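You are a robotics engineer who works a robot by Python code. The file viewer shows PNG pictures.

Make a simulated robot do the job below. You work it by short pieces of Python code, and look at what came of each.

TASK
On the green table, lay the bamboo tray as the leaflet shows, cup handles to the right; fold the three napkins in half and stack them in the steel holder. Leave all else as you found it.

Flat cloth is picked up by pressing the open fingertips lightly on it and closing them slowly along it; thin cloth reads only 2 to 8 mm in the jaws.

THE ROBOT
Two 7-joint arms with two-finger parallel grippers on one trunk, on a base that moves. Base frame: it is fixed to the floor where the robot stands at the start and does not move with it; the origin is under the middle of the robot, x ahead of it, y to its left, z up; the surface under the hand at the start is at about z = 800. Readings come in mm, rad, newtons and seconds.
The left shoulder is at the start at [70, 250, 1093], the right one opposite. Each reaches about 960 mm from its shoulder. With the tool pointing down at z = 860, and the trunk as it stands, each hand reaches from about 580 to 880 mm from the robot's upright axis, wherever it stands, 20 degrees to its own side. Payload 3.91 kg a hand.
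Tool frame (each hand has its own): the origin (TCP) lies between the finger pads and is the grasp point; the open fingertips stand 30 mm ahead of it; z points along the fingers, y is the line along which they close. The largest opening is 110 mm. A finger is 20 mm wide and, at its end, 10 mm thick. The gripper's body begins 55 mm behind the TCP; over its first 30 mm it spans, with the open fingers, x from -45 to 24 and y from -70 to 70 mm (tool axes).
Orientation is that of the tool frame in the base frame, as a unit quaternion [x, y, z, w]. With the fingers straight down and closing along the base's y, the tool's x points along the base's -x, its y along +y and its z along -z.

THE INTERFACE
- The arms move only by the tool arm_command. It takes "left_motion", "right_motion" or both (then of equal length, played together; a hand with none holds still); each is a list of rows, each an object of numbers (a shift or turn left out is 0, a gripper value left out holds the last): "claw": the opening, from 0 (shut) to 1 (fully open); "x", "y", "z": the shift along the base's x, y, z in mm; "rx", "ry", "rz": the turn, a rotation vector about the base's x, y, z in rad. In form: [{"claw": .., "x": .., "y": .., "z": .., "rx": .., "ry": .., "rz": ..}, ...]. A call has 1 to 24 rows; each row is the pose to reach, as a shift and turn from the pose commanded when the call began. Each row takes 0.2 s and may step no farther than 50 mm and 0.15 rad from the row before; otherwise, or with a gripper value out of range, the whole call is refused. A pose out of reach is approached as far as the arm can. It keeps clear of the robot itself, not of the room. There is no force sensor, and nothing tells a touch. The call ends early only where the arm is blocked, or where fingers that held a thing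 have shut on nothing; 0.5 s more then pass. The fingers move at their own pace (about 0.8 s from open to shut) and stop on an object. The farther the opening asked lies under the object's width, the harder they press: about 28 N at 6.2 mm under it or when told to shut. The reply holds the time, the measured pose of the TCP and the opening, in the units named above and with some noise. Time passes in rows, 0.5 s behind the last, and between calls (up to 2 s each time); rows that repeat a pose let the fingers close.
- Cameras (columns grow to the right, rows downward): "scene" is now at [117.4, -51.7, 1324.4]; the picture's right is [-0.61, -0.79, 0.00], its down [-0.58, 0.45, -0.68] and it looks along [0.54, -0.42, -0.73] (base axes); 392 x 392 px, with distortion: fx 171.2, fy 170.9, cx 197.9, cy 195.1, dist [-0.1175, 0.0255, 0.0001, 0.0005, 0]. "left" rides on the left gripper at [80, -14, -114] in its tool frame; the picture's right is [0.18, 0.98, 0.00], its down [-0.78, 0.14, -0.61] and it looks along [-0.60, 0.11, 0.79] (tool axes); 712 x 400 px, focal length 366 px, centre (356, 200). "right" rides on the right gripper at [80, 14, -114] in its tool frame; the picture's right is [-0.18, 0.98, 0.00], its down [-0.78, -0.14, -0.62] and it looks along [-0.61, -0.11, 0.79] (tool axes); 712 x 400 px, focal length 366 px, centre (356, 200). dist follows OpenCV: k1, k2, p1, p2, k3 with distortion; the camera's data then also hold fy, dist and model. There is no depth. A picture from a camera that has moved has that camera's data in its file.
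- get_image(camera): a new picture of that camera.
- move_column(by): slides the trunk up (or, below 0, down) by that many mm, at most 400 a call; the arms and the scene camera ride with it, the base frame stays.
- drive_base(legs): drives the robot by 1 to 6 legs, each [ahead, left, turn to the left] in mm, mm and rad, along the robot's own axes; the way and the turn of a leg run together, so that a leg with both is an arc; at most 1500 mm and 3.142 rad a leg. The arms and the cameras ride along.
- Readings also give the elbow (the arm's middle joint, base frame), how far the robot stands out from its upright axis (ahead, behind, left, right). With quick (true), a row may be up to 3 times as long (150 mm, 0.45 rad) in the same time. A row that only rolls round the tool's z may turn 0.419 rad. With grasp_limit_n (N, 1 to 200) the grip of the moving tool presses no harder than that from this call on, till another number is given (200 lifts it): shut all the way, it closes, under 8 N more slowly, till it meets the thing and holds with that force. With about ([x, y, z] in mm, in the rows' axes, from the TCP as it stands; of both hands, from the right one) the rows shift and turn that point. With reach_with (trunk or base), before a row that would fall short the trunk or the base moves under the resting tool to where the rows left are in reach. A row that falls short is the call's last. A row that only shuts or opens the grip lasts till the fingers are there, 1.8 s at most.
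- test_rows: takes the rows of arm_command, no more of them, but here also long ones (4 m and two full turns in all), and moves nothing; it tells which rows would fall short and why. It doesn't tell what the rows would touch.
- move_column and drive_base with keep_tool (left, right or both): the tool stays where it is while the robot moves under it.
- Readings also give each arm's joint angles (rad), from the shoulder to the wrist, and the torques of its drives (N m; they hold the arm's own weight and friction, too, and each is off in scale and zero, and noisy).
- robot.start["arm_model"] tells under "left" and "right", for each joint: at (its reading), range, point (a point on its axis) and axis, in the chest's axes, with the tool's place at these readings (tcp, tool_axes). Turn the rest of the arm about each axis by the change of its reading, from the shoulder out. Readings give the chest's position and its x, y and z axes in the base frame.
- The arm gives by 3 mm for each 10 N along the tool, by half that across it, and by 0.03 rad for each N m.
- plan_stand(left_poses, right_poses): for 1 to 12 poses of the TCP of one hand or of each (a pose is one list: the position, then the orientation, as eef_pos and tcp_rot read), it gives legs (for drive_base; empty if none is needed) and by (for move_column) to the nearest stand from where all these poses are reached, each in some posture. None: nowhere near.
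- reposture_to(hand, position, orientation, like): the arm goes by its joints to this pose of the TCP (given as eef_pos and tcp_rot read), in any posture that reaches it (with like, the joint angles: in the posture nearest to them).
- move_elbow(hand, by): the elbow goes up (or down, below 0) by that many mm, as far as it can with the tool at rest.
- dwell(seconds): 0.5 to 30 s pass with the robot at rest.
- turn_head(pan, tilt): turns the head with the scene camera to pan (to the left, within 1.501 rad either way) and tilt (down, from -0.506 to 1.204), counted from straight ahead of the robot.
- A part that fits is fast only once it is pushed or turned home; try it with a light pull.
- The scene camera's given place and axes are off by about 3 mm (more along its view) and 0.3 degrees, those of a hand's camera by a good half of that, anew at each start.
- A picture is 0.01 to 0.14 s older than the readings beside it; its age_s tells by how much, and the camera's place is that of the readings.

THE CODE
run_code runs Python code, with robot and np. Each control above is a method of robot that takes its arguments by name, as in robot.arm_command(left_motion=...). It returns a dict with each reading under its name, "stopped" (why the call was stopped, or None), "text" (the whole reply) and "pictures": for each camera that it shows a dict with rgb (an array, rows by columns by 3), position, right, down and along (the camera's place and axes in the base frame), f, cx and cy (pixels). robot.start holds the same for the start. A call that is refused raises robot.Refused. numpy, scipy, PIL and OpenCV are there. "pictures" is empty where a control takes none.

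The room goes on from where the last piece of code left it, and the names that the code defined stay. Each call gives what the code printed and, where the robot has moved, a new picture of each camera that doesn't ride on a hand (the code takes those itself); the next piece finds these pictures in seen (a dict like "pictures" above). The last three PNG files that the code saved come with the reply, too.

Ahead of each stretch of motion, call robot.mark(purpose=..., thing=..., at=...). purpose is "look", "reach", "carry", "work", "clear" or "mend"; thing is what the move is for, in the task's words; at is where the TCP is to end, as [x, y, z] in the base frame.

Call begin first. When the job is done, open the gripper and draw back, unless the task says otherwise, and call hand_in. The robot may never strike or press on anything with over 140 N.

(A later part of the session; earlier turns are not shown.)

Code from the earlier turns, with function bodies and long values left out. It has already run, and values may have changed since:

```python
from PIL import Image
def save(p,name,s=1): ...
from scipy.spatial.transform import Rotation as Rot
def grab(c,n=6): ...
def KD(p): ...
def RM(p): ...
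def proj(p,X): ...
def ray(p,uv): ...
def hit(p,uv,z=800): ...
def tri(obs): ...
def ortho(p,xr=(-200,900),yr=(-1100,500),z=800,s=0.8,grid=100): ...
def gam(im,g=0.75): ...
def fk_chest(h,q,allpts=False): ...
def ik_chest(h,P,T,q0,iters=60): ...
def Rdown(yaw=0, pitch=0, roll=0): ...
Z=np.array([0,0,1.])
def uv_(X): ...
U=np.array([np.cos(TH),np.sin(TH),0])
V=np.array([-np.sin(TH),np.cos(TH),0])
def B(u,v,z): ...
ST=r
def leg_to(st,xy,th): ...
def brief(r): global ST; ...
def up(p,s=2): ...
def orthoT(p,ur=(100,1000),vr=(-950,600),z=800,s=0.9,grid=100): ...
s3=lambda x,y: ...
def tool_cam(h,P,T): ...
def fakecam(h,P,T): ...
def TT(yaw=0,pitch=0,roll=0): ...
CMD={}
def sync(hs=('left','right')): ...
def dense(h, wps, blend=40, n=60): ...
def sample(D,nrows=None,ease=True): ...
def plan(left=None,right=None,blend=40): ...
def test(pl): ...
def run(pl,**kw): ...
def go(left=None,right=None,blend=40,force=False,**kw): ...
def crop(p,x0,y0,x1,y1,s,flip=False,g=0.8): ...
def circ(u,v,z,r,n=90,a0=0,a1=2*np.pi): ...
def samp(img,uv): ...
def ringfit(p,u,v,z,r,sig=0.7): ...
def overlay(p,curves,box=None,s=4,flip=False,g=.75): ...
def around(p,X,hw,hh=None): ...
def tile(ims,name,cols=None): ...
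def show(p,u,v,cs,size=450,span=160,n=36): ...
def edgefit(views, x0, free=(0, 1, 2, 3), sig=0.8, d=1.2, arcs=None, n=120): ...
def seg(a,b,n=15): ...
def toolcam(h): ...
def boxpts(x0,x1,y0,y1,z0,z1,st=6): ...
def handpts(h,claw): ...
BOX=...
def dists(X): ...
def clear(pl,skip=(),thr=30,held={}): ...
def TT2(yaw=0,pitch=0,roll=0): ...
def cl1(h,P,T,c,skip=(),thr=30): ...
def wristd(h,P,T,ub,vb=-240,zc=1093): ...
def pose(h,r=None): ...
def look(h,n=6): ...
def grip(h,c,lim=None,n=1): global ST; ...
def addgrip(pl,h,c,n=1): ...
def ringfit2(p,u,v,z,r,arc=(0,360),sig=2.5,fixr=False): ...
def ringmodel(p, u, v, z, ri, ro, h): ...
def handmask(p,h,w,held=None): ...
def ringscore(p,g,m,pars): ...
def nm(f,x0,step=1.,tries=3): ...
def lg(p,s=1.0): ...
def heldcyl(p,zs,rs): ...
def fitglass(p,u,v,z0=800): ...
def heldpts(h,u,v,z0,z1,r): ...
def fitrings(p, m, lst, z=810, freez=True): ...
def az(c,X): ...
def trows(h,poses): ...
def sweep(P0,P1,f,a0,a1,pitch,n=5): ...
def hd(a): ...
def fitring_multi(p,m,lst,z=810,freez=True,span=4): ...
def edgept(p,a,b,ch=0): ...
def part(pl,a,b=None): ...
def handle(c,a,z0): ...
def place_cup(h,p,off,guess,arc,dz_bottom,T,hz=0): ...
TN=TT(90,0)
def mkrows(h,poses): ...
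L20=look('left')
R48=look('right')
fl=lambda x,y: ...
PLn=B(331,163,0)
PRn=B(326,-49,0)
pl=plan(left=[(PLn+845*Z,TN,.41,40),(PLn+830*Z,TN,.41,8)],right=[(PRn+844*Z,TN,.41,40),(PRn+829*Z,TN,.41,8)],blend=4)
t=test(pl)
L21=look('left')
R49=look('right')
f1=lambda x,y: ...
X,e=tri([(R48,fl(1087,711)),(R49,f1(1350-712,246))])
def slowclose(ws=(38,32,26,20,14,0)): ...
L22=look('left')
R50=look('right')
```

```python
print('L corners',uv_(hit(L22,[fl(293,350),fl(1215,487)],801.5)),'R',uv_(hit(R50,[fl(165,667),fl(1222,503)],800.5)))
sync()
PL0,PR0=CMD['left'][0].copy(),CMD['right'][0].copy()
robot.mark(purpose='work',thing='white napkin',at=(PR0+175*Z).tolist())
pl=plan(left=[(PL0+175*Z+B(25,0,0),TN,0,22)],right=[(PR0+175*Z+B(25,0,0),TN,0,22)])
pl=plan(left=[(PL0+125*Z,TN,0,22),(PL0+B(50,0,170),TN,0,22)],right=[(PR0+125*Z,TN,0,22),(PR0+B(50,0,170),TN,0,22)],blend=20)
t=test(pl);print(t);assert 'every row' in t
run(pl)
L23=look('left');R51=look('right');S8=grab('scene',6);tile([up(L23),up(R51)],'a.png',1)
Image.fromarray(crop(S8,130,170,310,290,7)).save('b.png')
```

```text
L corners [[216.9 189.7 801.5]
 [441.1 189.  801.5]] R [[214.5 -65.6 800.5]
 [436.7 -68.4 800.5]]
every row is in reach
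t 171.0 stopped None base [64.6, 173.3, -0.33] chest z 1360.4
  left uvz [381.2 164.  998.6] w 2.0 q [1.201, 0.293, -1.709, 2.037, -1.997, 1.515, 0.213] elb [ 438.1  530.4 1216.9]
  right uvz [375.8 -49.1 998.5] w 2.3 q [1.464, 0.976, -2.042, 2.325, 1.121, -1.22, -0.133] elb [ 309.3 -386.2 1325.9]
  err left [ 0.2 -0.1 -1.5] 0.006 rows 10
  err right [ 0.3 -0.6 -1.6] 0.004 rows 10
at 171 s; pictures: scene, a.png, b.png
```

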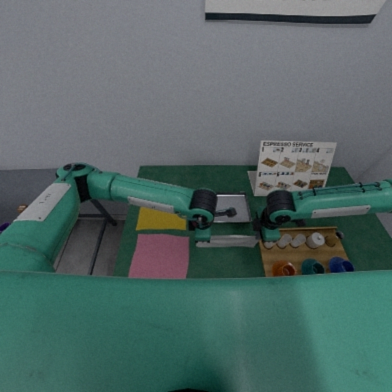

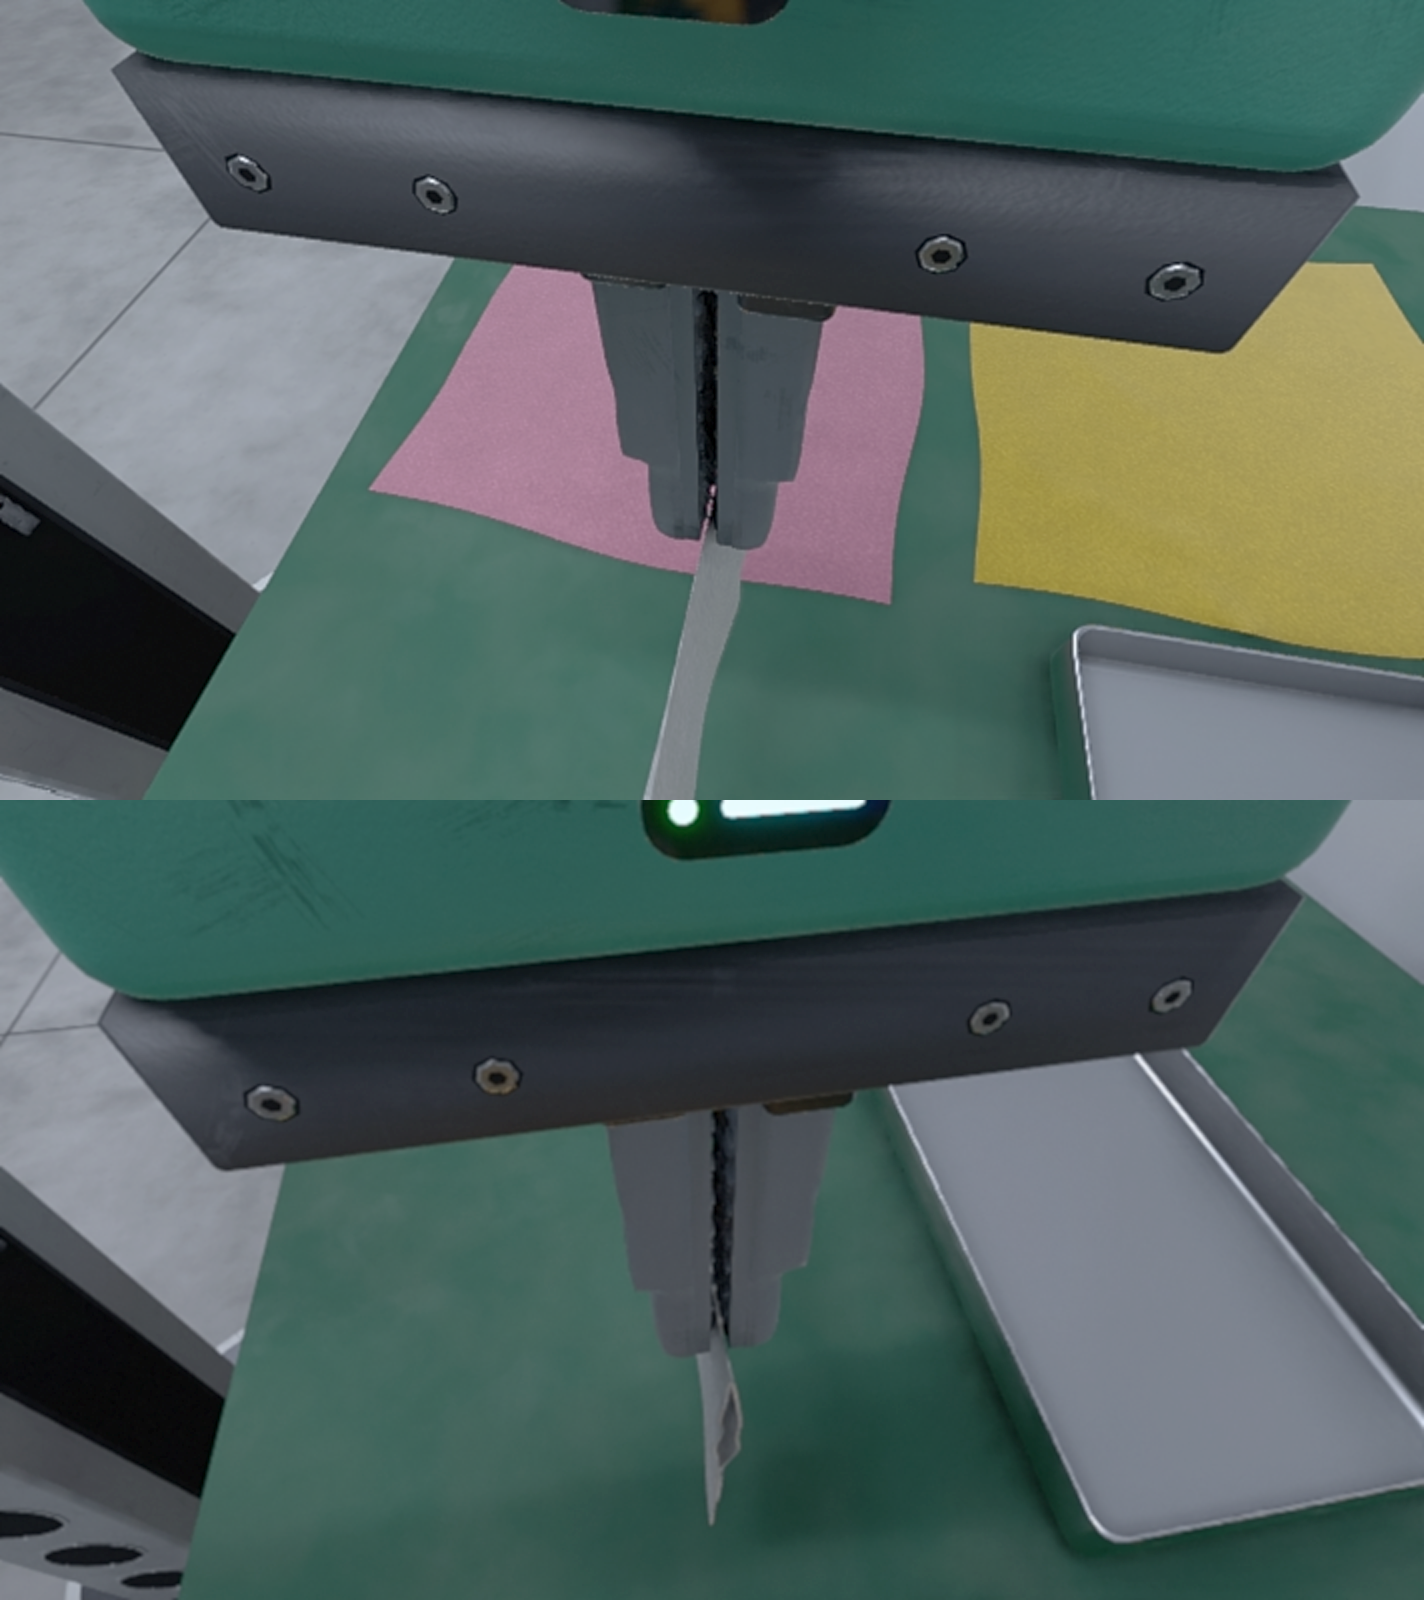

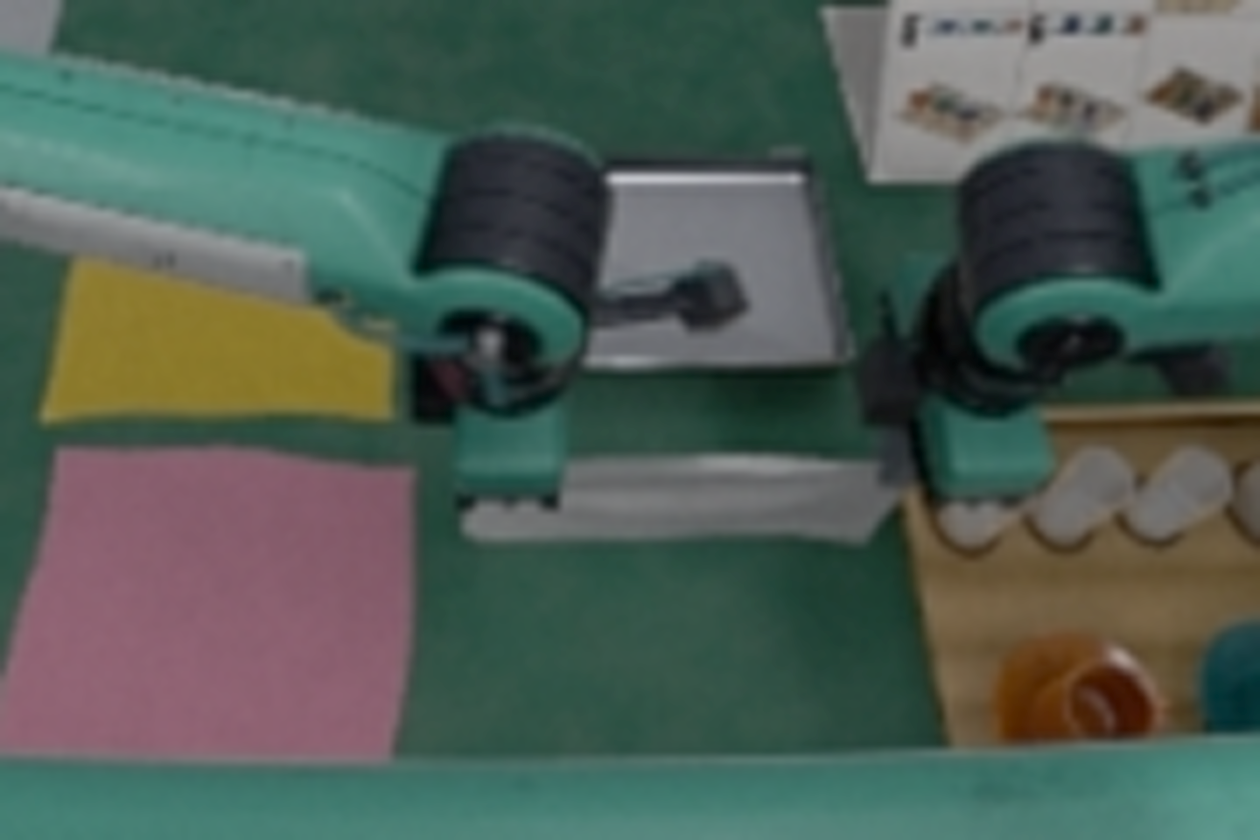

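```python
print('rim R',uv_(hit(R51,[fl(1000,545),fl(1300,710),fl(1330,434)],830)),'rim L',uv_(hit(L23,[fl(1088,760),fl(1250,648)],830)))
def Tt(th): return Rot.from_rotvec(-np.radians(th)*V).as_matrix()@TN
print(uv_(Tt(30)[:,2]*100))
def tipw(u,v,z,th,c=0,sp=45): T=Tt(th);return (B(u,v,z)-30*T[:,2],T,c,sp)
vL,vR=164+6,-49+6+1
def carry_wps(v): return [tipw(600,v,972,18,0,35),tipw(675,v,950,26,0,25),tipw(676,v,926,26,0,15)]
pl=plan(left=carry_wps(vL),right=carry_wps(vR),blend=25)
clear(pl,thr=40);print(test(pl))
def lay_wps(v,z0): return [tipw(660,v,z0+107,26,0,10),tipw(600,v,z0+45,28,0,13),tipw(572,v,z0+18,30,0,11),tipw(561,v,z0+10.5,30,0,8)]
pl2=plan(left=carry_wps(vL)+lay_wps(vL,802.5)+[tipw(561,vL,813,30,.13)],right=carry_wps(vR)+lay_wps(vR,802.5)+[tipw(561,vR,813,30,.13)],blend=10);print(test(pl2))
BOX.pop('holder');BOX.update(hfloor=[510,692,-85,215,800,802.5],hnear=[510,513,-85,215,800,830],hfar=[689,692,-85,215,800,830],hleft=[510,692,212,215,800,830],hright=[510,692,-85,-82,800,830])
clear(pl2,thr=30)
```

```text
rim R [[505.3 -12.  830. ]
 [585.7 -93.9 830. ]
 [681.4  14.3 830. ]] rim L [[513.6 164.8 830. ]
 [579.4 216.4 830. ]]
[[ 50.    0.  -86.6]]
left 12 rows; {}
right 12 rows; {}
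hands apart 62
every row is in reach
every row is in reach
left 27 rows; {'fing-table': (4, 26), 'fing-hfloor': (2, 26), 'fing-hnear': (10, 26)}
right 27 rows; {'fing-table': (4, 26), 'fing-hfloor': (2, 26), 'fing-hnear': (10, 26), 'fing-hright': (30, 25)}
hands apart 62
at 171 s; pictures: scene
```

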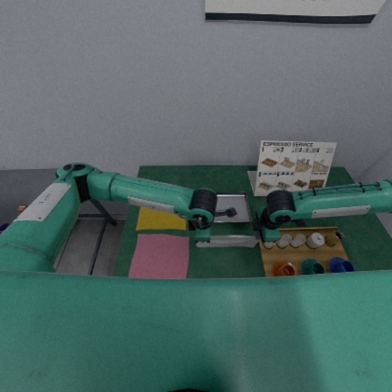

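```python
sync()
DU=dict(left=1.,right=-5.)
def shiftw(ws,h): return [(w[0]+DU[h]*U,)+tuple(w[1:]) for w in ws]
VV=dict(left=166.,right=-47.)
pl=plan(**{h:shiftw(carry_wps(VV[h]),h) for h in VV},blend=25)
t=test(pl);print(t);assert 'every row' in t
robot.mark(purpose='carry',thing='white napkin',at=pl['right'][-1][0].tolist())
run(pl)
L24=look('left');R52=look('right');S9=grab('scene',6);tile([up(L24),up(R52)],'a.png',1)
Image.fromarray(crop(S9,160,160,290,250,9)).save('b.png')
```

```text
every row is in reach
t 175.0 stopped None base [64.6, 173.3, -0.33] chest z 1361.3
  left uvz [663.  166.2 952.8] w 2.0 q [1.262, 0.209, -1.759, 1.405, -2.311, 1.182, -0.143] elb [ 452.1  498.3 1237.8]
  right uvz [657.5 -45.3 952.7] w 2.3 q [1.395, 0.714, -1.951, 1.667, 0.866, -0.909, -0.267] elb [ 381.4 -313.  1299. ]
  err left [-0.8  0.2 -0.2] 0.004 rows 12
  err right [-0.3  1.7 -0.3] 0.005 rows 12
at 176 s; pictures: scene, a.png, b.png
```

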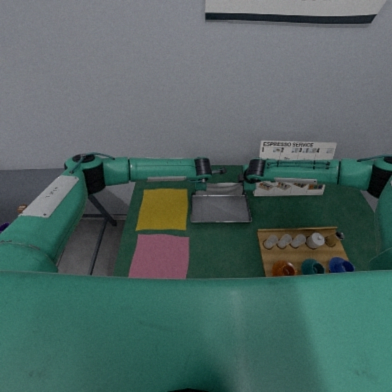

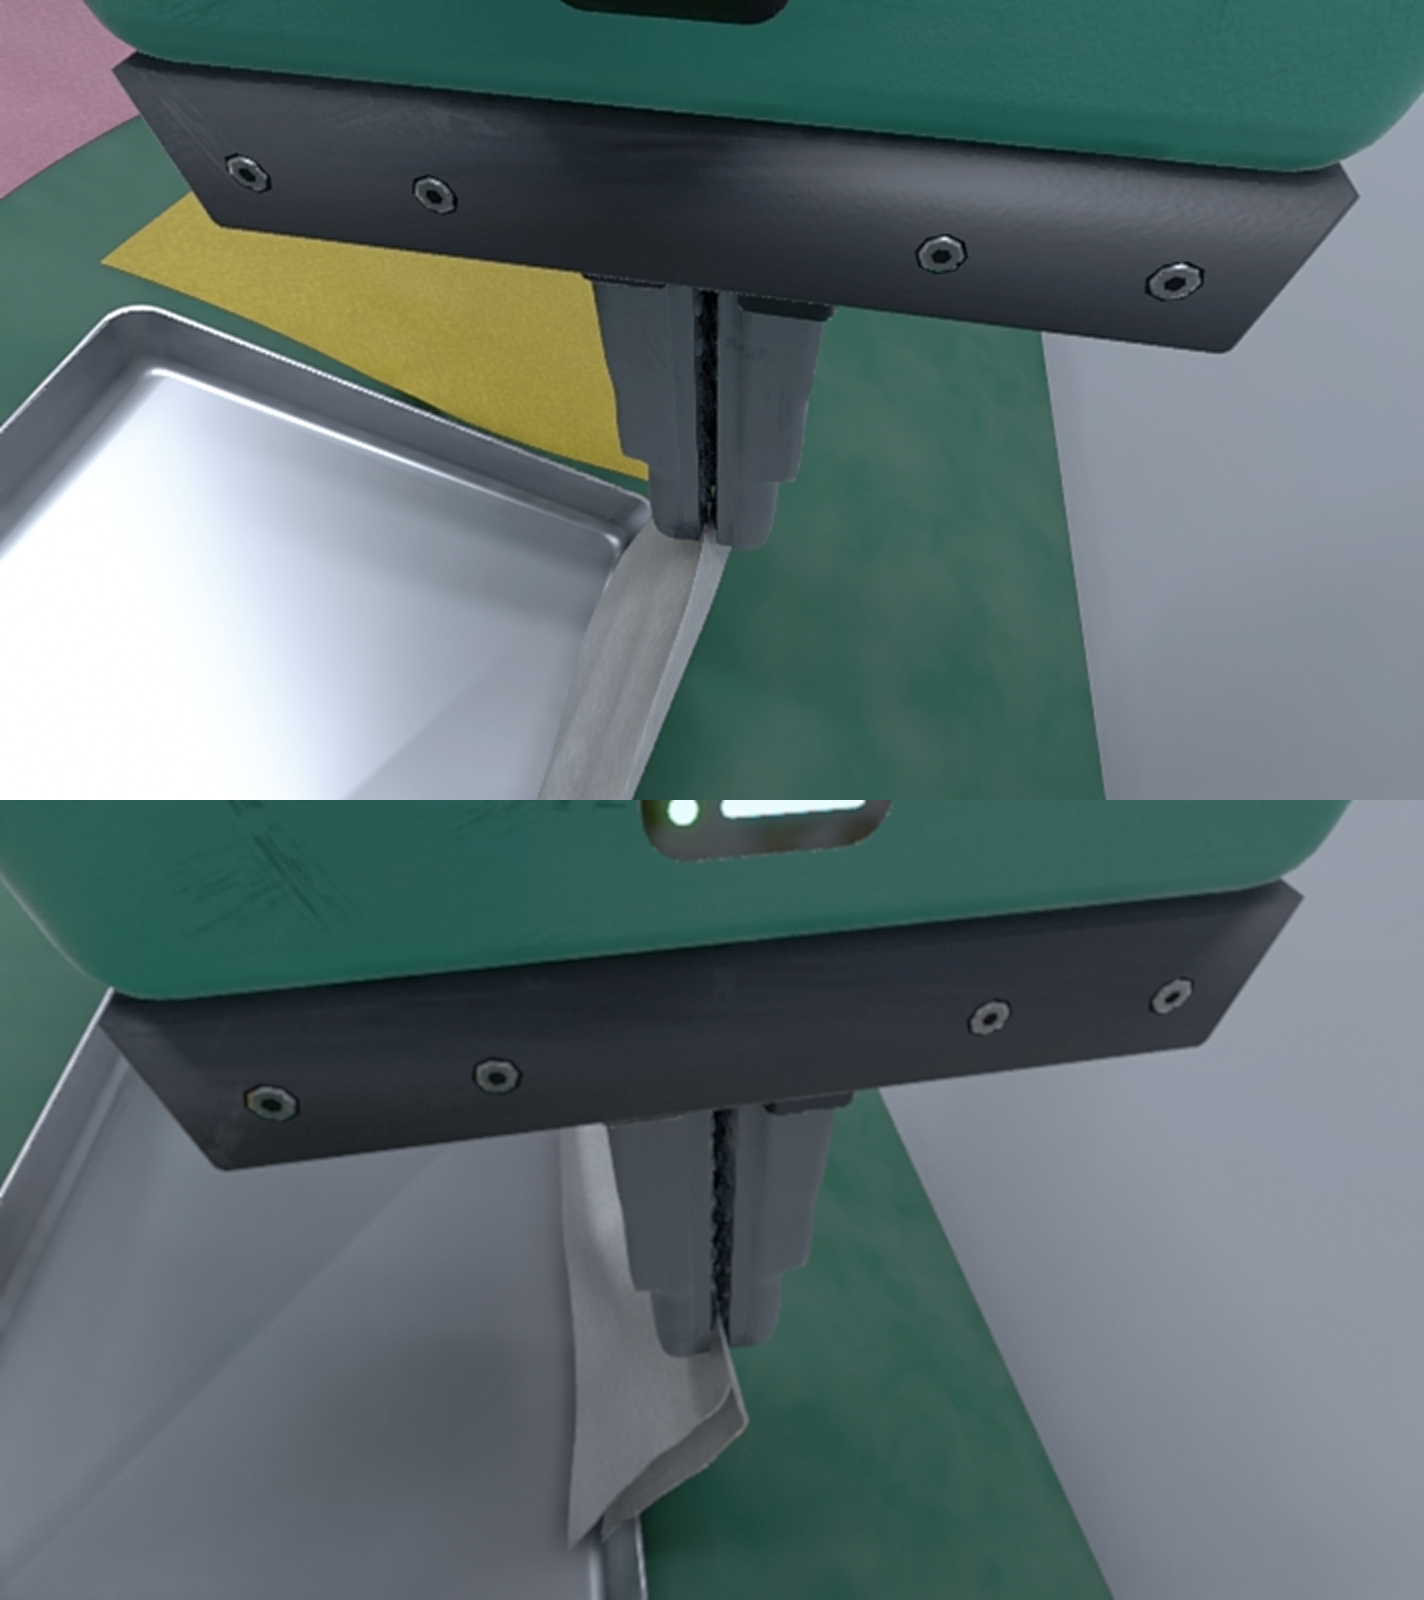

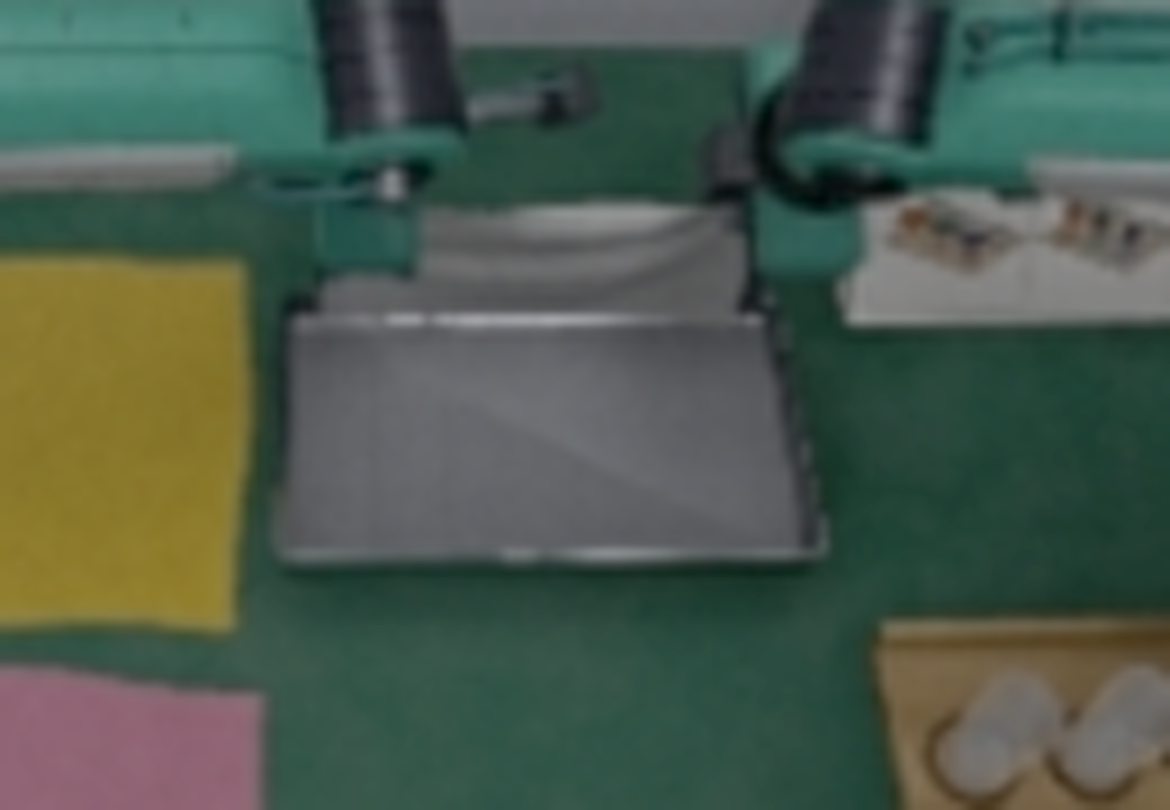

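```python
sync()
VV=dict(left=167.,right=-48.)
pl=plan(**{h:shiftw(lay_wps(VV[h],802.5),h) for h in VV},blend=10)
robot.mark(purpose='carry',thing='white napkin',at=pl['right'][-1][0].tolist())
run(pl)
L25=look('left');R53=look('right');S10=grab('scene',6);tile([up(L25),up(R53)],'a.png',1)
Image.fromarray(crop(S10,160,160,290,250,9)).save('b.png')
```

```text
t 179.3 stopped None base [64.6, 173.3, -0.33] chest z 1359.8
  left uvz [547.5 166.5 839.4] w 2.0 q [1.051, 0.22, -1.89, 1.545, -2.683, 1.208, 0.173] elb [ 415.7  502.8 1159. ]
  right uvz [541.3 -47.8 839.1] w 2.3 q [1.108, 0.771, -1.977, 1.796, 0.349, -0.927, 0.082] elb [ 337.9 -330.8 1219.1]
  err left [ 0.5 -0.5  0.4] 0.003 rows 16
  err right [0.3 0.2 0.1] 0.003 rows 16
at 179 s; pictures: scene, a.png, b.png
```

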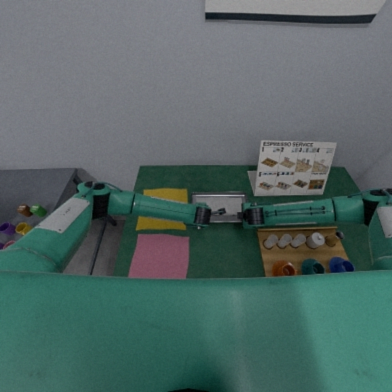

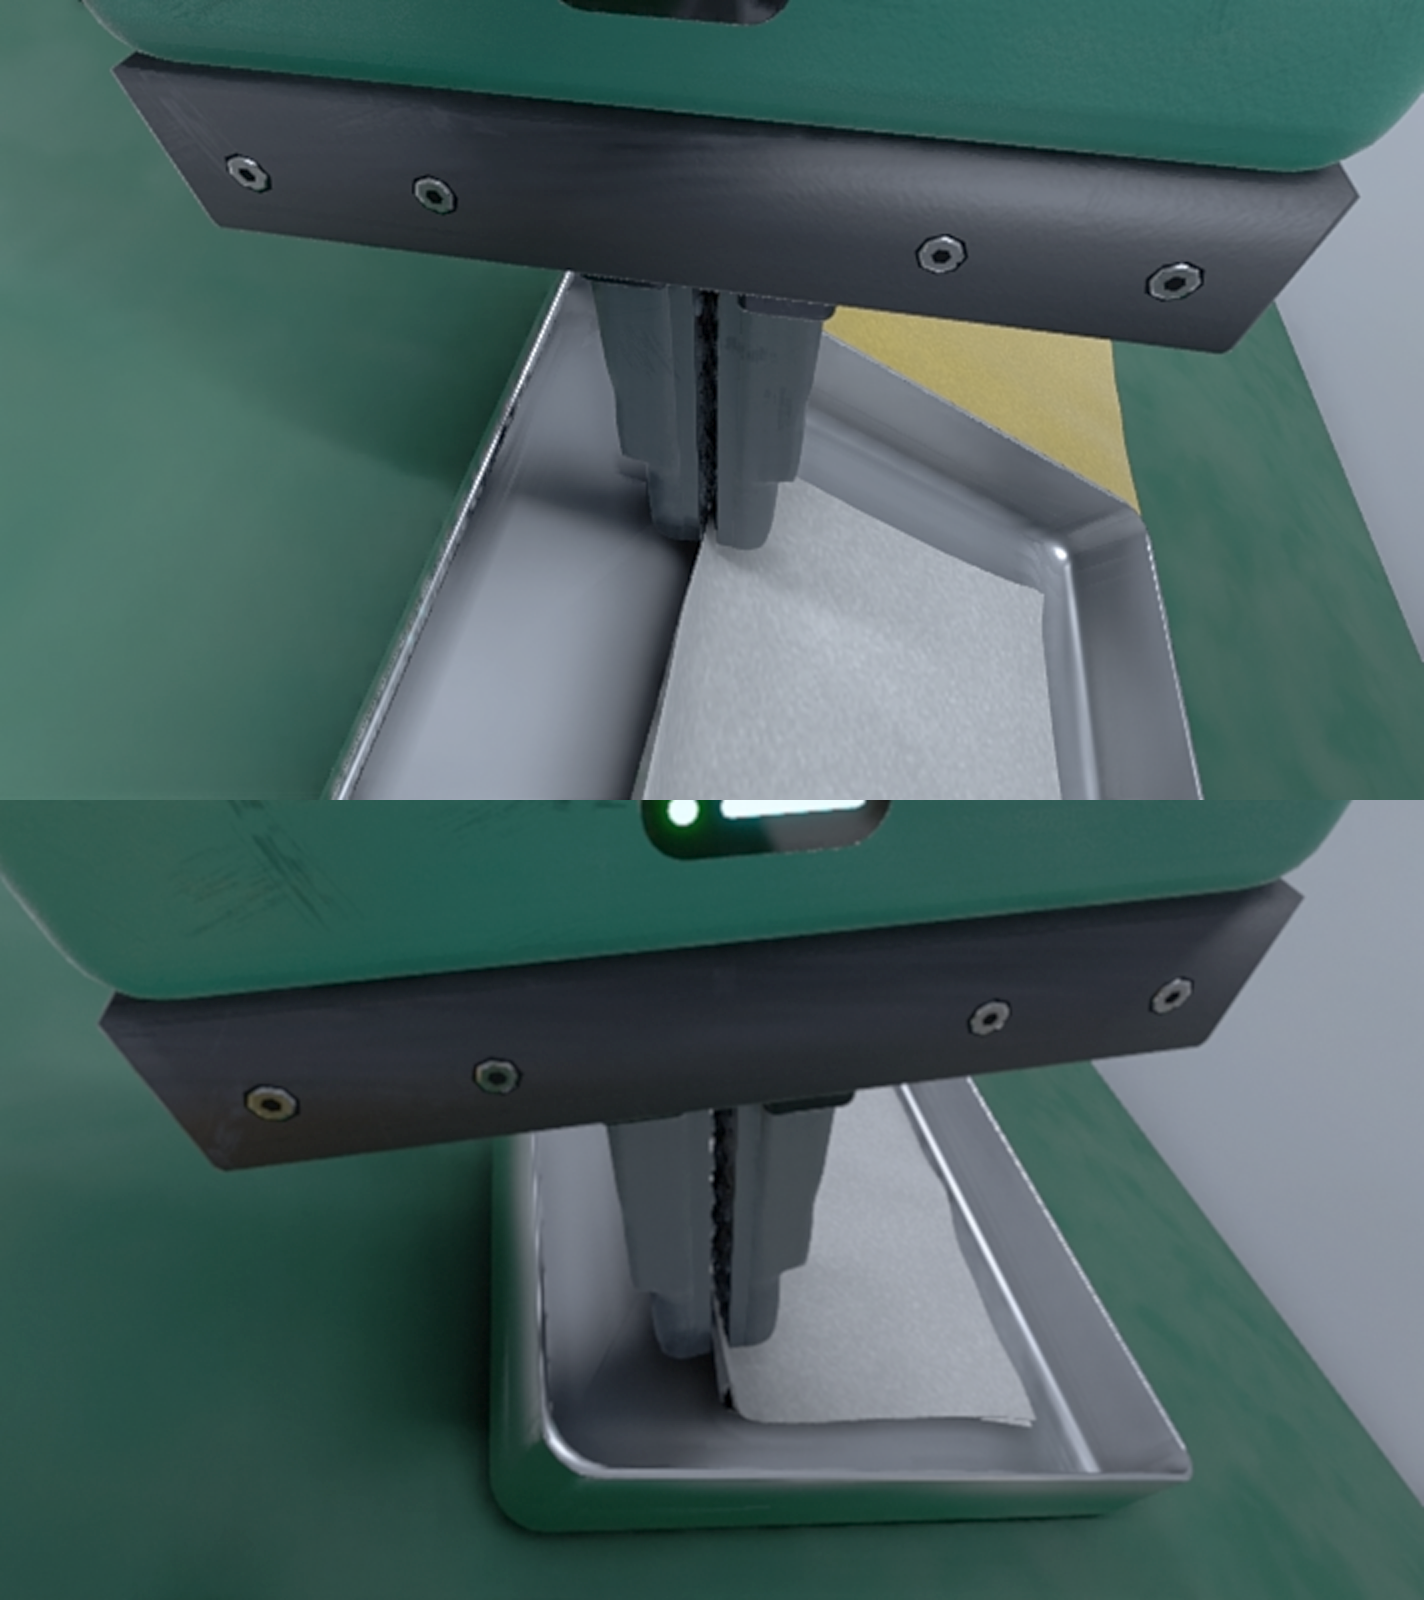

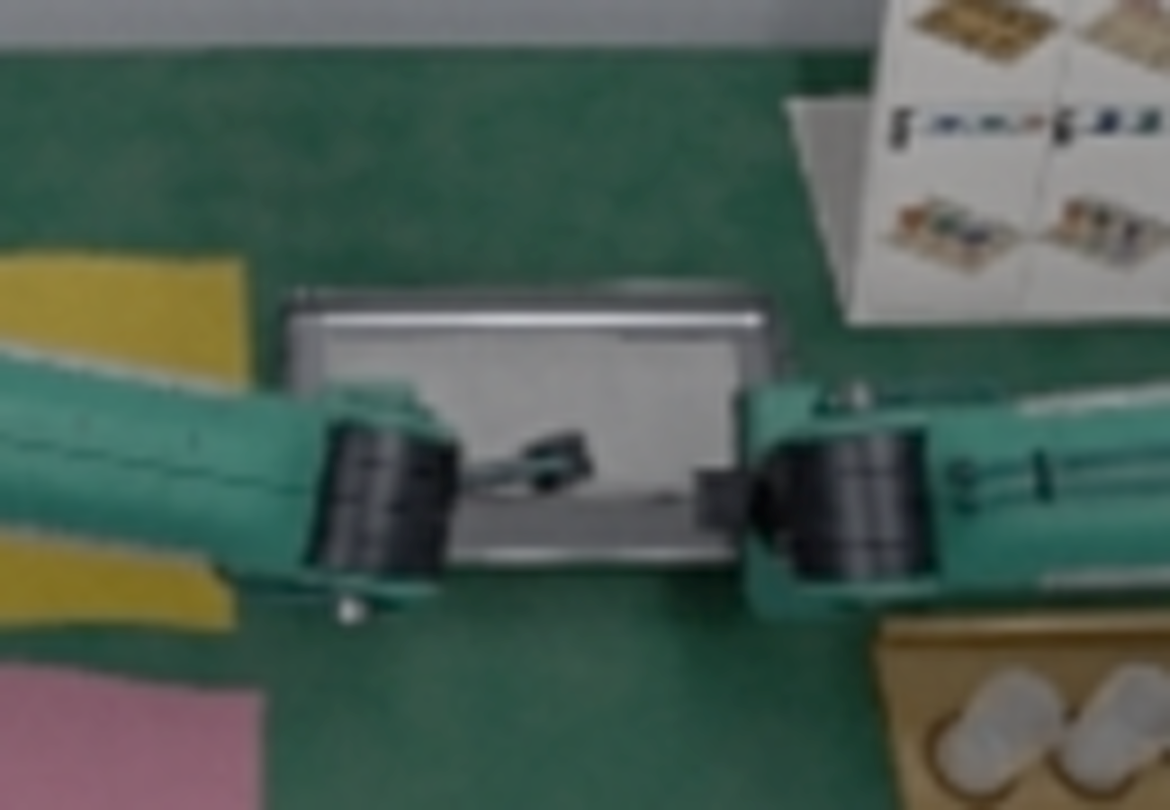

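```python
robot.mark(purpose='clear',thing='white napkin',at=(CMD['right'][0]+B(-25,0,60)).tolist())
run({h:[(CMD[h][0]+1*Z,CMD[h][1],.14)] for h in VV})
L26=look('left');R54=look('right')
def off_wps(v,z0): return [tipw(553,v,z0+17,25,.14,8),tipw(545,v,z0+40,20,.16,15),tipw(535,v,z0+85,14,.25,30)]
pl=plan(**{h:shiftw(off_wps(VV[h],802.5),h) for h in VV},blend=8);clear(pl,thr=15)
tile([up(L26),up(R54)],'a.png',1)
```

```text
t 180.1 stopped None base [64.6, 173.3, -0.33] chest z 1359.8
  left uvz [547.2 167.5 839.2] w 14.9 q [1.051, 0.225, -1.888, 1.548, -2.684, 1.201, 0.175] elb [ 416.1  505.  1158.9]
  right uvz [541.1 -47.8 840.2] w 15.3 q [1.11, 0.773, -1.977, 1.799, 0.351, -0.927, 0.08] elb [ 336.9 -331.6 1220. ]
  err left [ 0.2  0.5 -0.8] 0.007 rows 1
  err right [0.1 0.2 0.2] 0.004 rows 1
left 6 rows; {'fing-table': (6, 0), 'fing-hfloor': (4, 0), 'fing-hnear': (10, 1)}
right 6 rows; {'fing-table': (6, 0), 'fing-hfloor': (4, 0), 'fing-hnear': (4, 1)}
hands apart 65
at 180 s; pictures: scene, a.png
```

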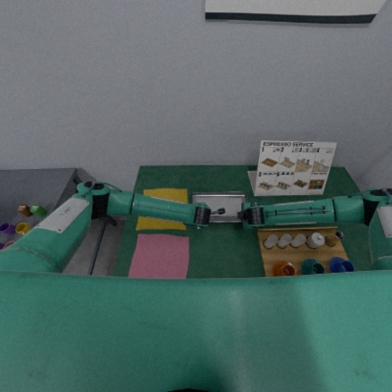

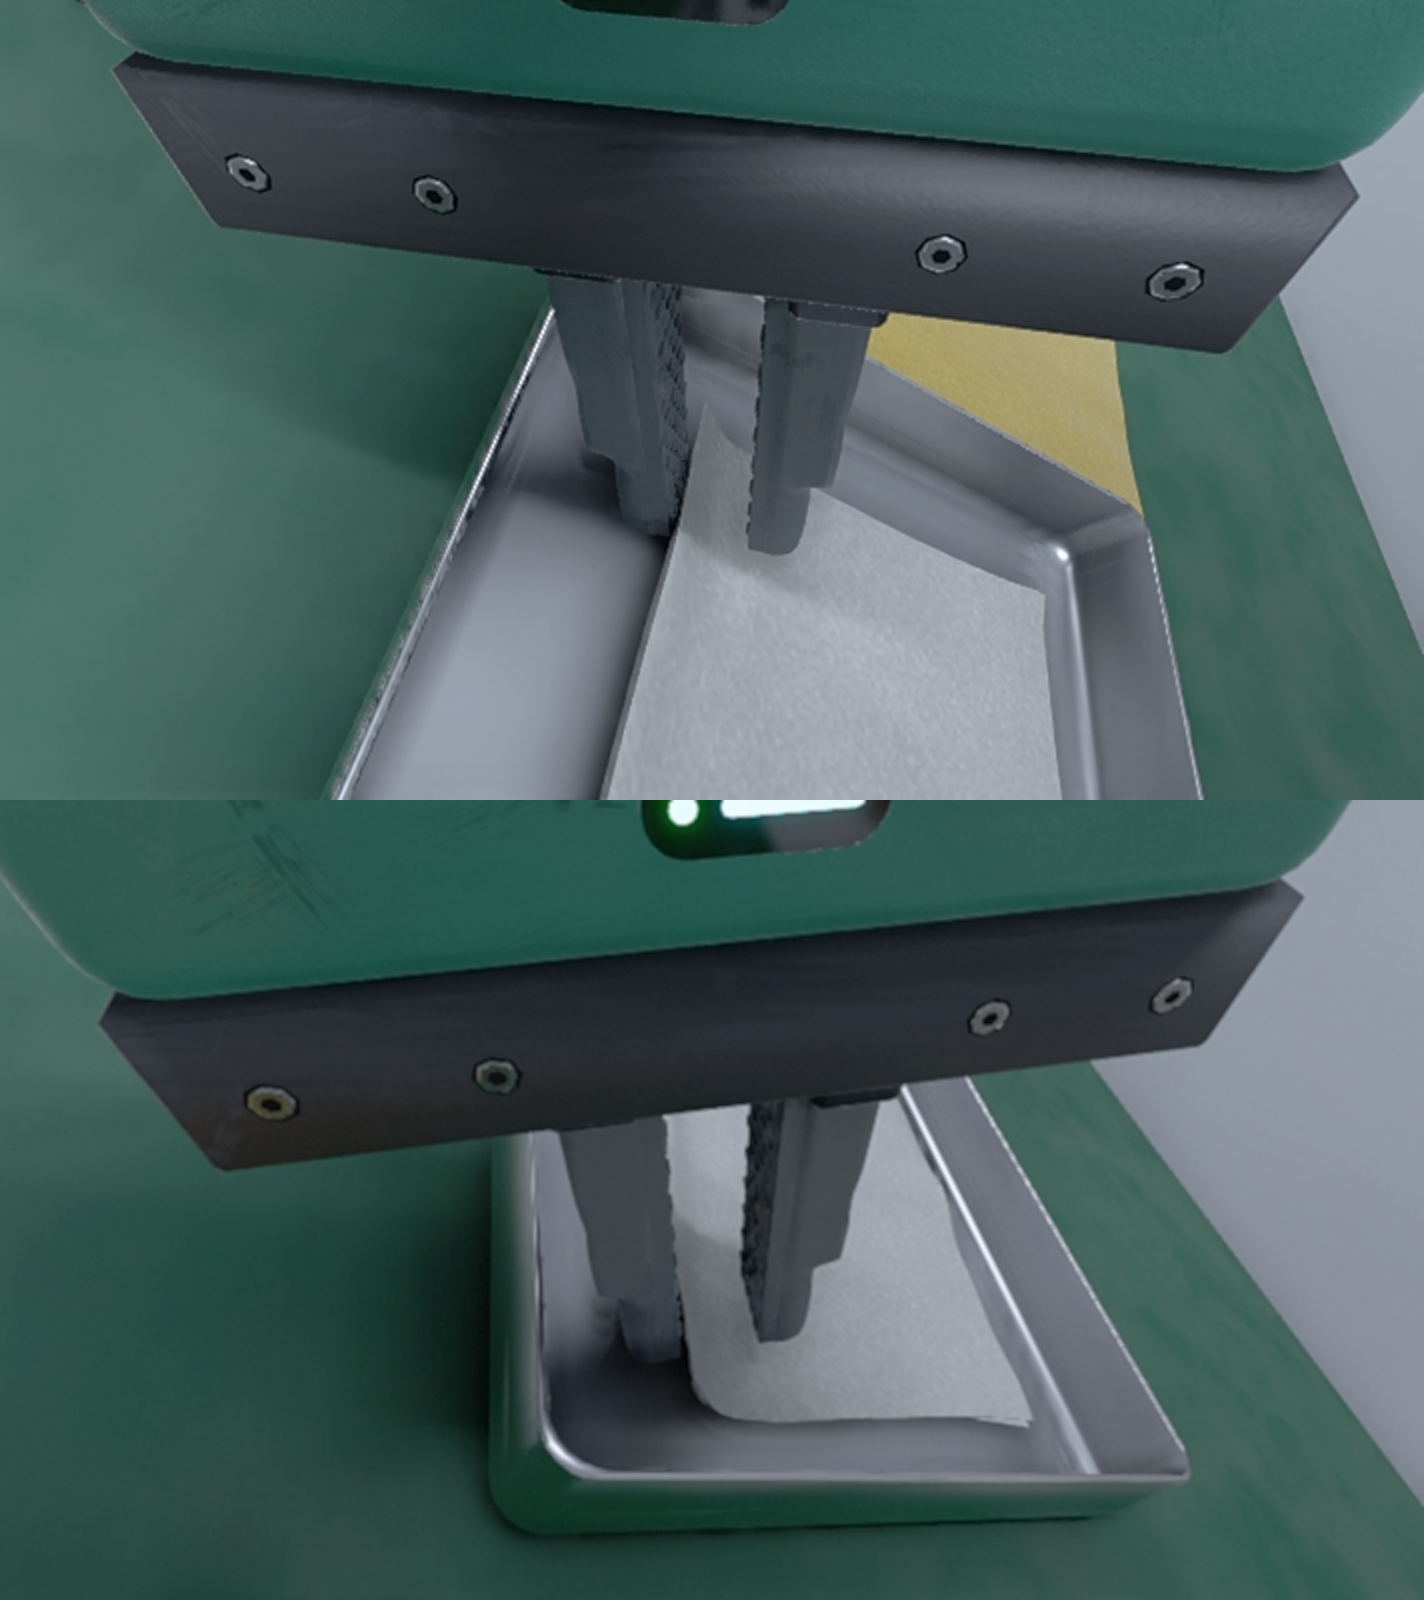

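```python
def nap_hover(h,u,v): return (B(u,v,930),TN,.41,45)
wl_=shiftw(off_wps(VV['left'],802.5),'left')+[(B(480,250,945),Tt(6),.35,45),nap_hover('left',330,457)]
wr_=shiftw(off_wps(VV['right'],802.5),'right')+[(B(474,35,945),Tt(6),.35,45),nap_hover('right',318,240)]
pl=plan(left=wl_,right=wr_,blend=12);clear(pl,thr=15);t=test(pl);print(t);assert 'every row' in t
print([uv_(p[0])[0].round().tolist() for p in pl['right']])
k=next(i for i,p in enumerate(pl['right']) if p[0][2]>925)+1
run(part(pl,0,k))
L27=look('left');R55=look('right')
robot.mark(purpose='reach',thing='pink napkin',at=B(318,240,930).tolist())
run(part(pl,k))
L28=look('left');R56=look('right');S11=grab('scene',8)
tile([up(L27,1),up(R55,1),up(L28,1),up(R56,1)],'a.png',2)
Image.fromarray(orthoT(S11,(230,800),(-150,560),802,1.6)).save('o.png')
```

```text
left 14 rows; {'fing-table': (7, 0), 'fing-hfloor': (4, 0), 'fing-hnear': (10, 1)}
right 14 rows; {'fing-table': (7, 0), 'fing-hfloor': (4, 0), 'fing-hnear': (5, 1)}
hands apart 64
every row is in reach
[[539.0, -48.0, 843.0], [534.0, -48.0, 851.0], [531.0, -48.0, 865.0], [527.0, -48.0, 887.0], [522.0, -46.0, 914.0], [502.0, -13.0, 929.0], [482.0, 22.0, 940.0], [458.0, 56.0, 944.0], [432.0, 90.0, 941.0], [407.0, 123.0, 939.0], [382.0, 156.0, 936.0], [356.0, 190.0, 934.0], [331.0, 223.0, 931.0], [318.0, 240.0, 930.0]]
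t 181.9 stopped None base [64.6, 173.3, -0.33] chest z 1359.7
  left uvz [508.7 201.4 928.7] w 31.7 q [1.189, 0.365, -1.775, 1.778, -2.199, 1.318, -0.01] elb [ 428.4  559.  1214. ]
  right uvz [502.1 -13.4 928.8] w 31.7 q [1.361, 0.756, -2.007, 1.965, 0.967, -1.079, -0.141] elb [ 368.1 -326.3 1289.1]
  err left [ 0.2 -0.1  0.3] 0.004 rows 6
  err right [ 0.  -0.6  0.2] 0.005 rows 6
t 184.7 stopped None base [64.6, 173.3, -0.33] chest z 1359.9
  left uvz [330.7 458.2 929.5] w 44.6 q [1.117, 1.119, -1.922, 2.316, -2.279, 1.192, -0.185] elb [ 246.7  786.6 1269.9]
  right uvz [317.3 241.2 930.2] w 44.6 q [1.173, 0.133, -1.929, 1.988, 1.03, -1.389, 0.408] elb [ 439.1  -99.5 1199. ]
  err left [ 0.7  1.2 -0.5] 0.006 rows 8
  err right [-0.7  1.2  0.2] 0.005 rows 8
at 185 s; pictures: scene, a.png, o.png
```

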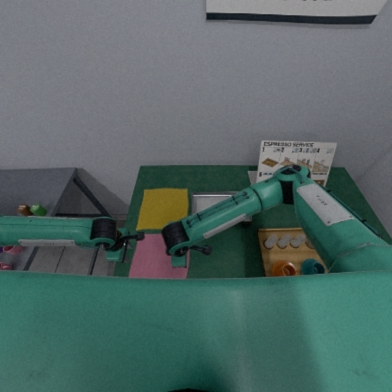

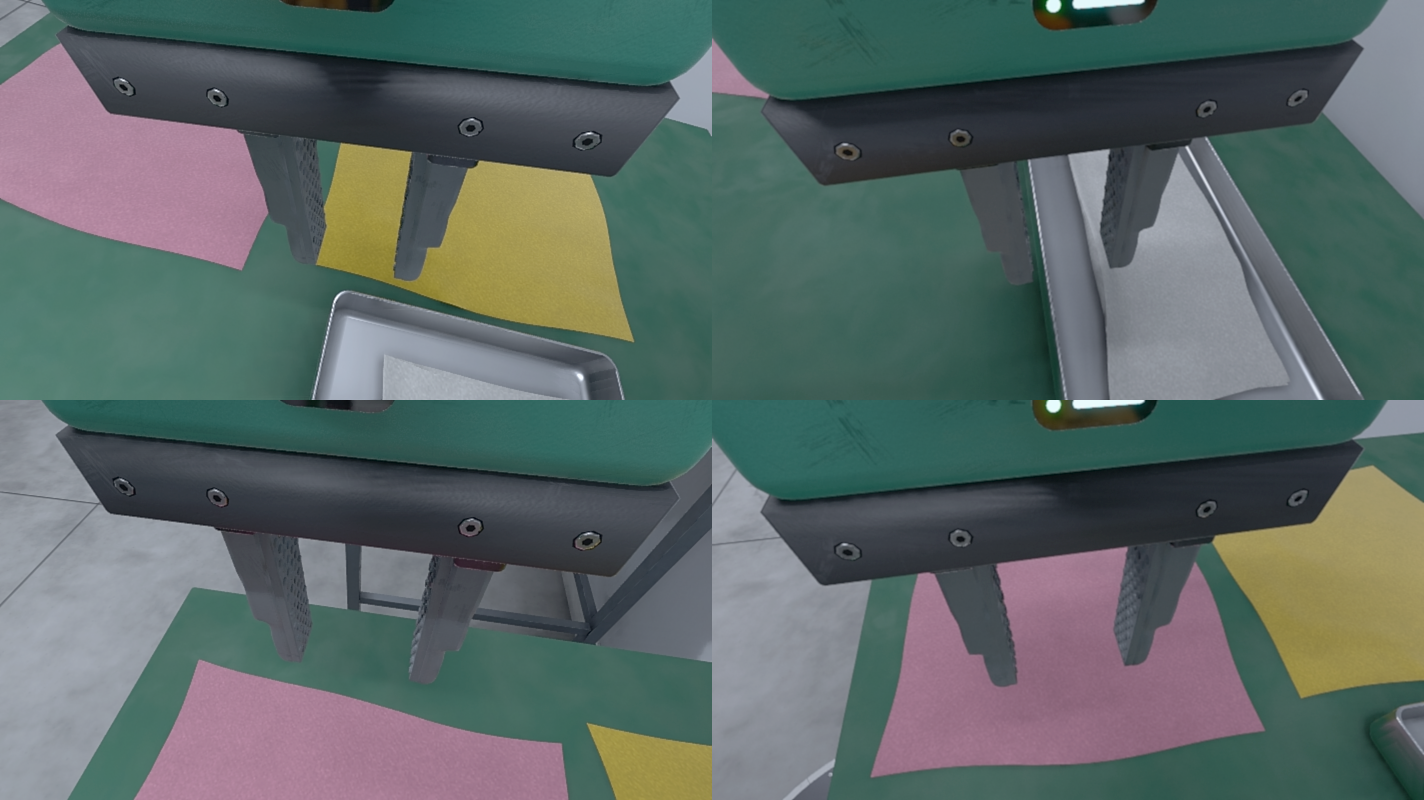

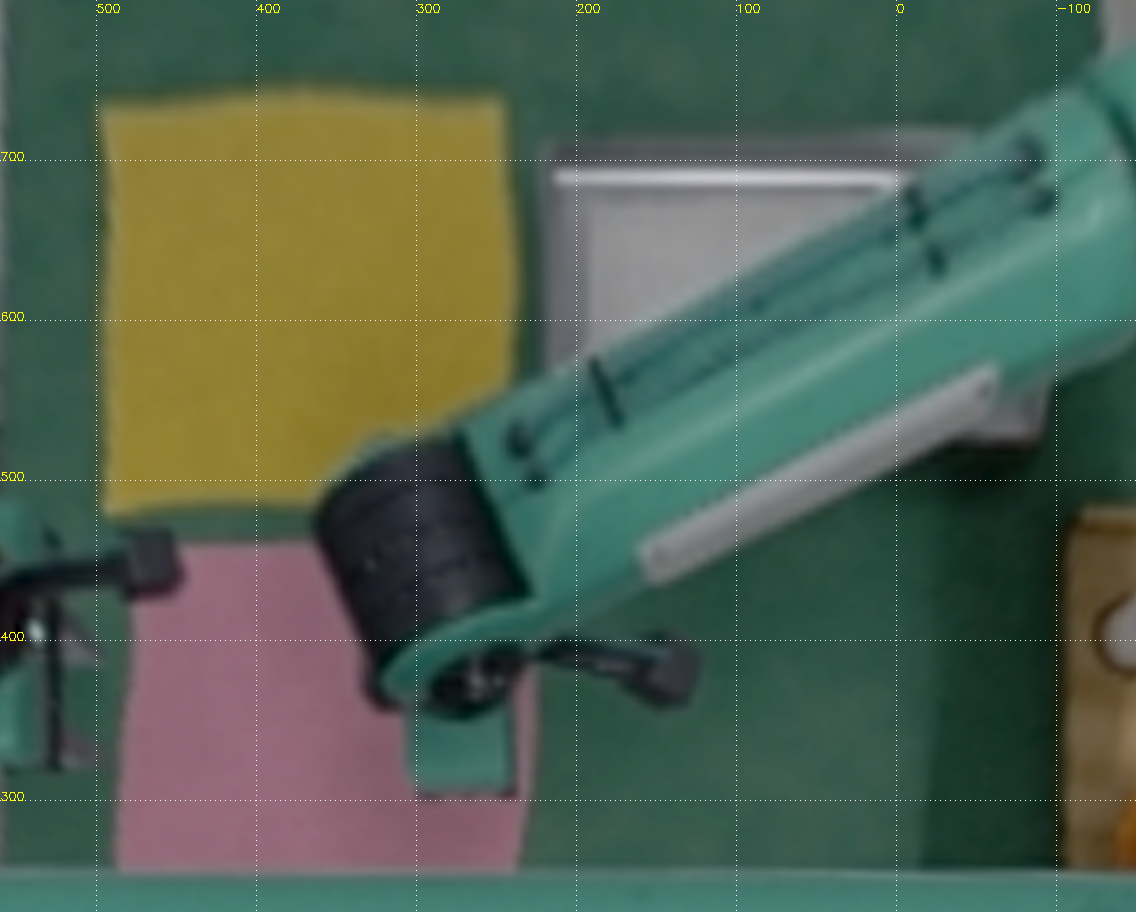

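```python
print('pink L',uv_(hit(L28,[f1(199,260),f1(562,343),f1(370,302)],801.5)),'yellow',uv_(hit(L28,[f1(587,323)],801.5)))
print('pink R',uv_(hit(R56,[f1(871-712,377),f1(1264-712,331),f1(1075-712,365)],800.5)),'yellow',uv_(hit(R56,[f1(1302-712,298)],800.5)))
Image.fromarray(crop(R55,280,120,660,400,3,True)).save('a.png')
Image.fromarray(orthoT(R55,(490,720),(-100,230),804,3.5,50)).save('b.png')
```

```text
pink L [[208.  486.4 801.5]
 [461.9 473.3 801.5]
 [337.1 477.7 801.5]] yellow [[480.1 489.8 801.5]]
pink R [[193.3 233.1 800.5]
 [444.  215.4 800.5]
 [317.3 217.3 800.5]] yellow [[481.6 231.6 800.5]]
at 185 s; pictures: a.png, b.png
```

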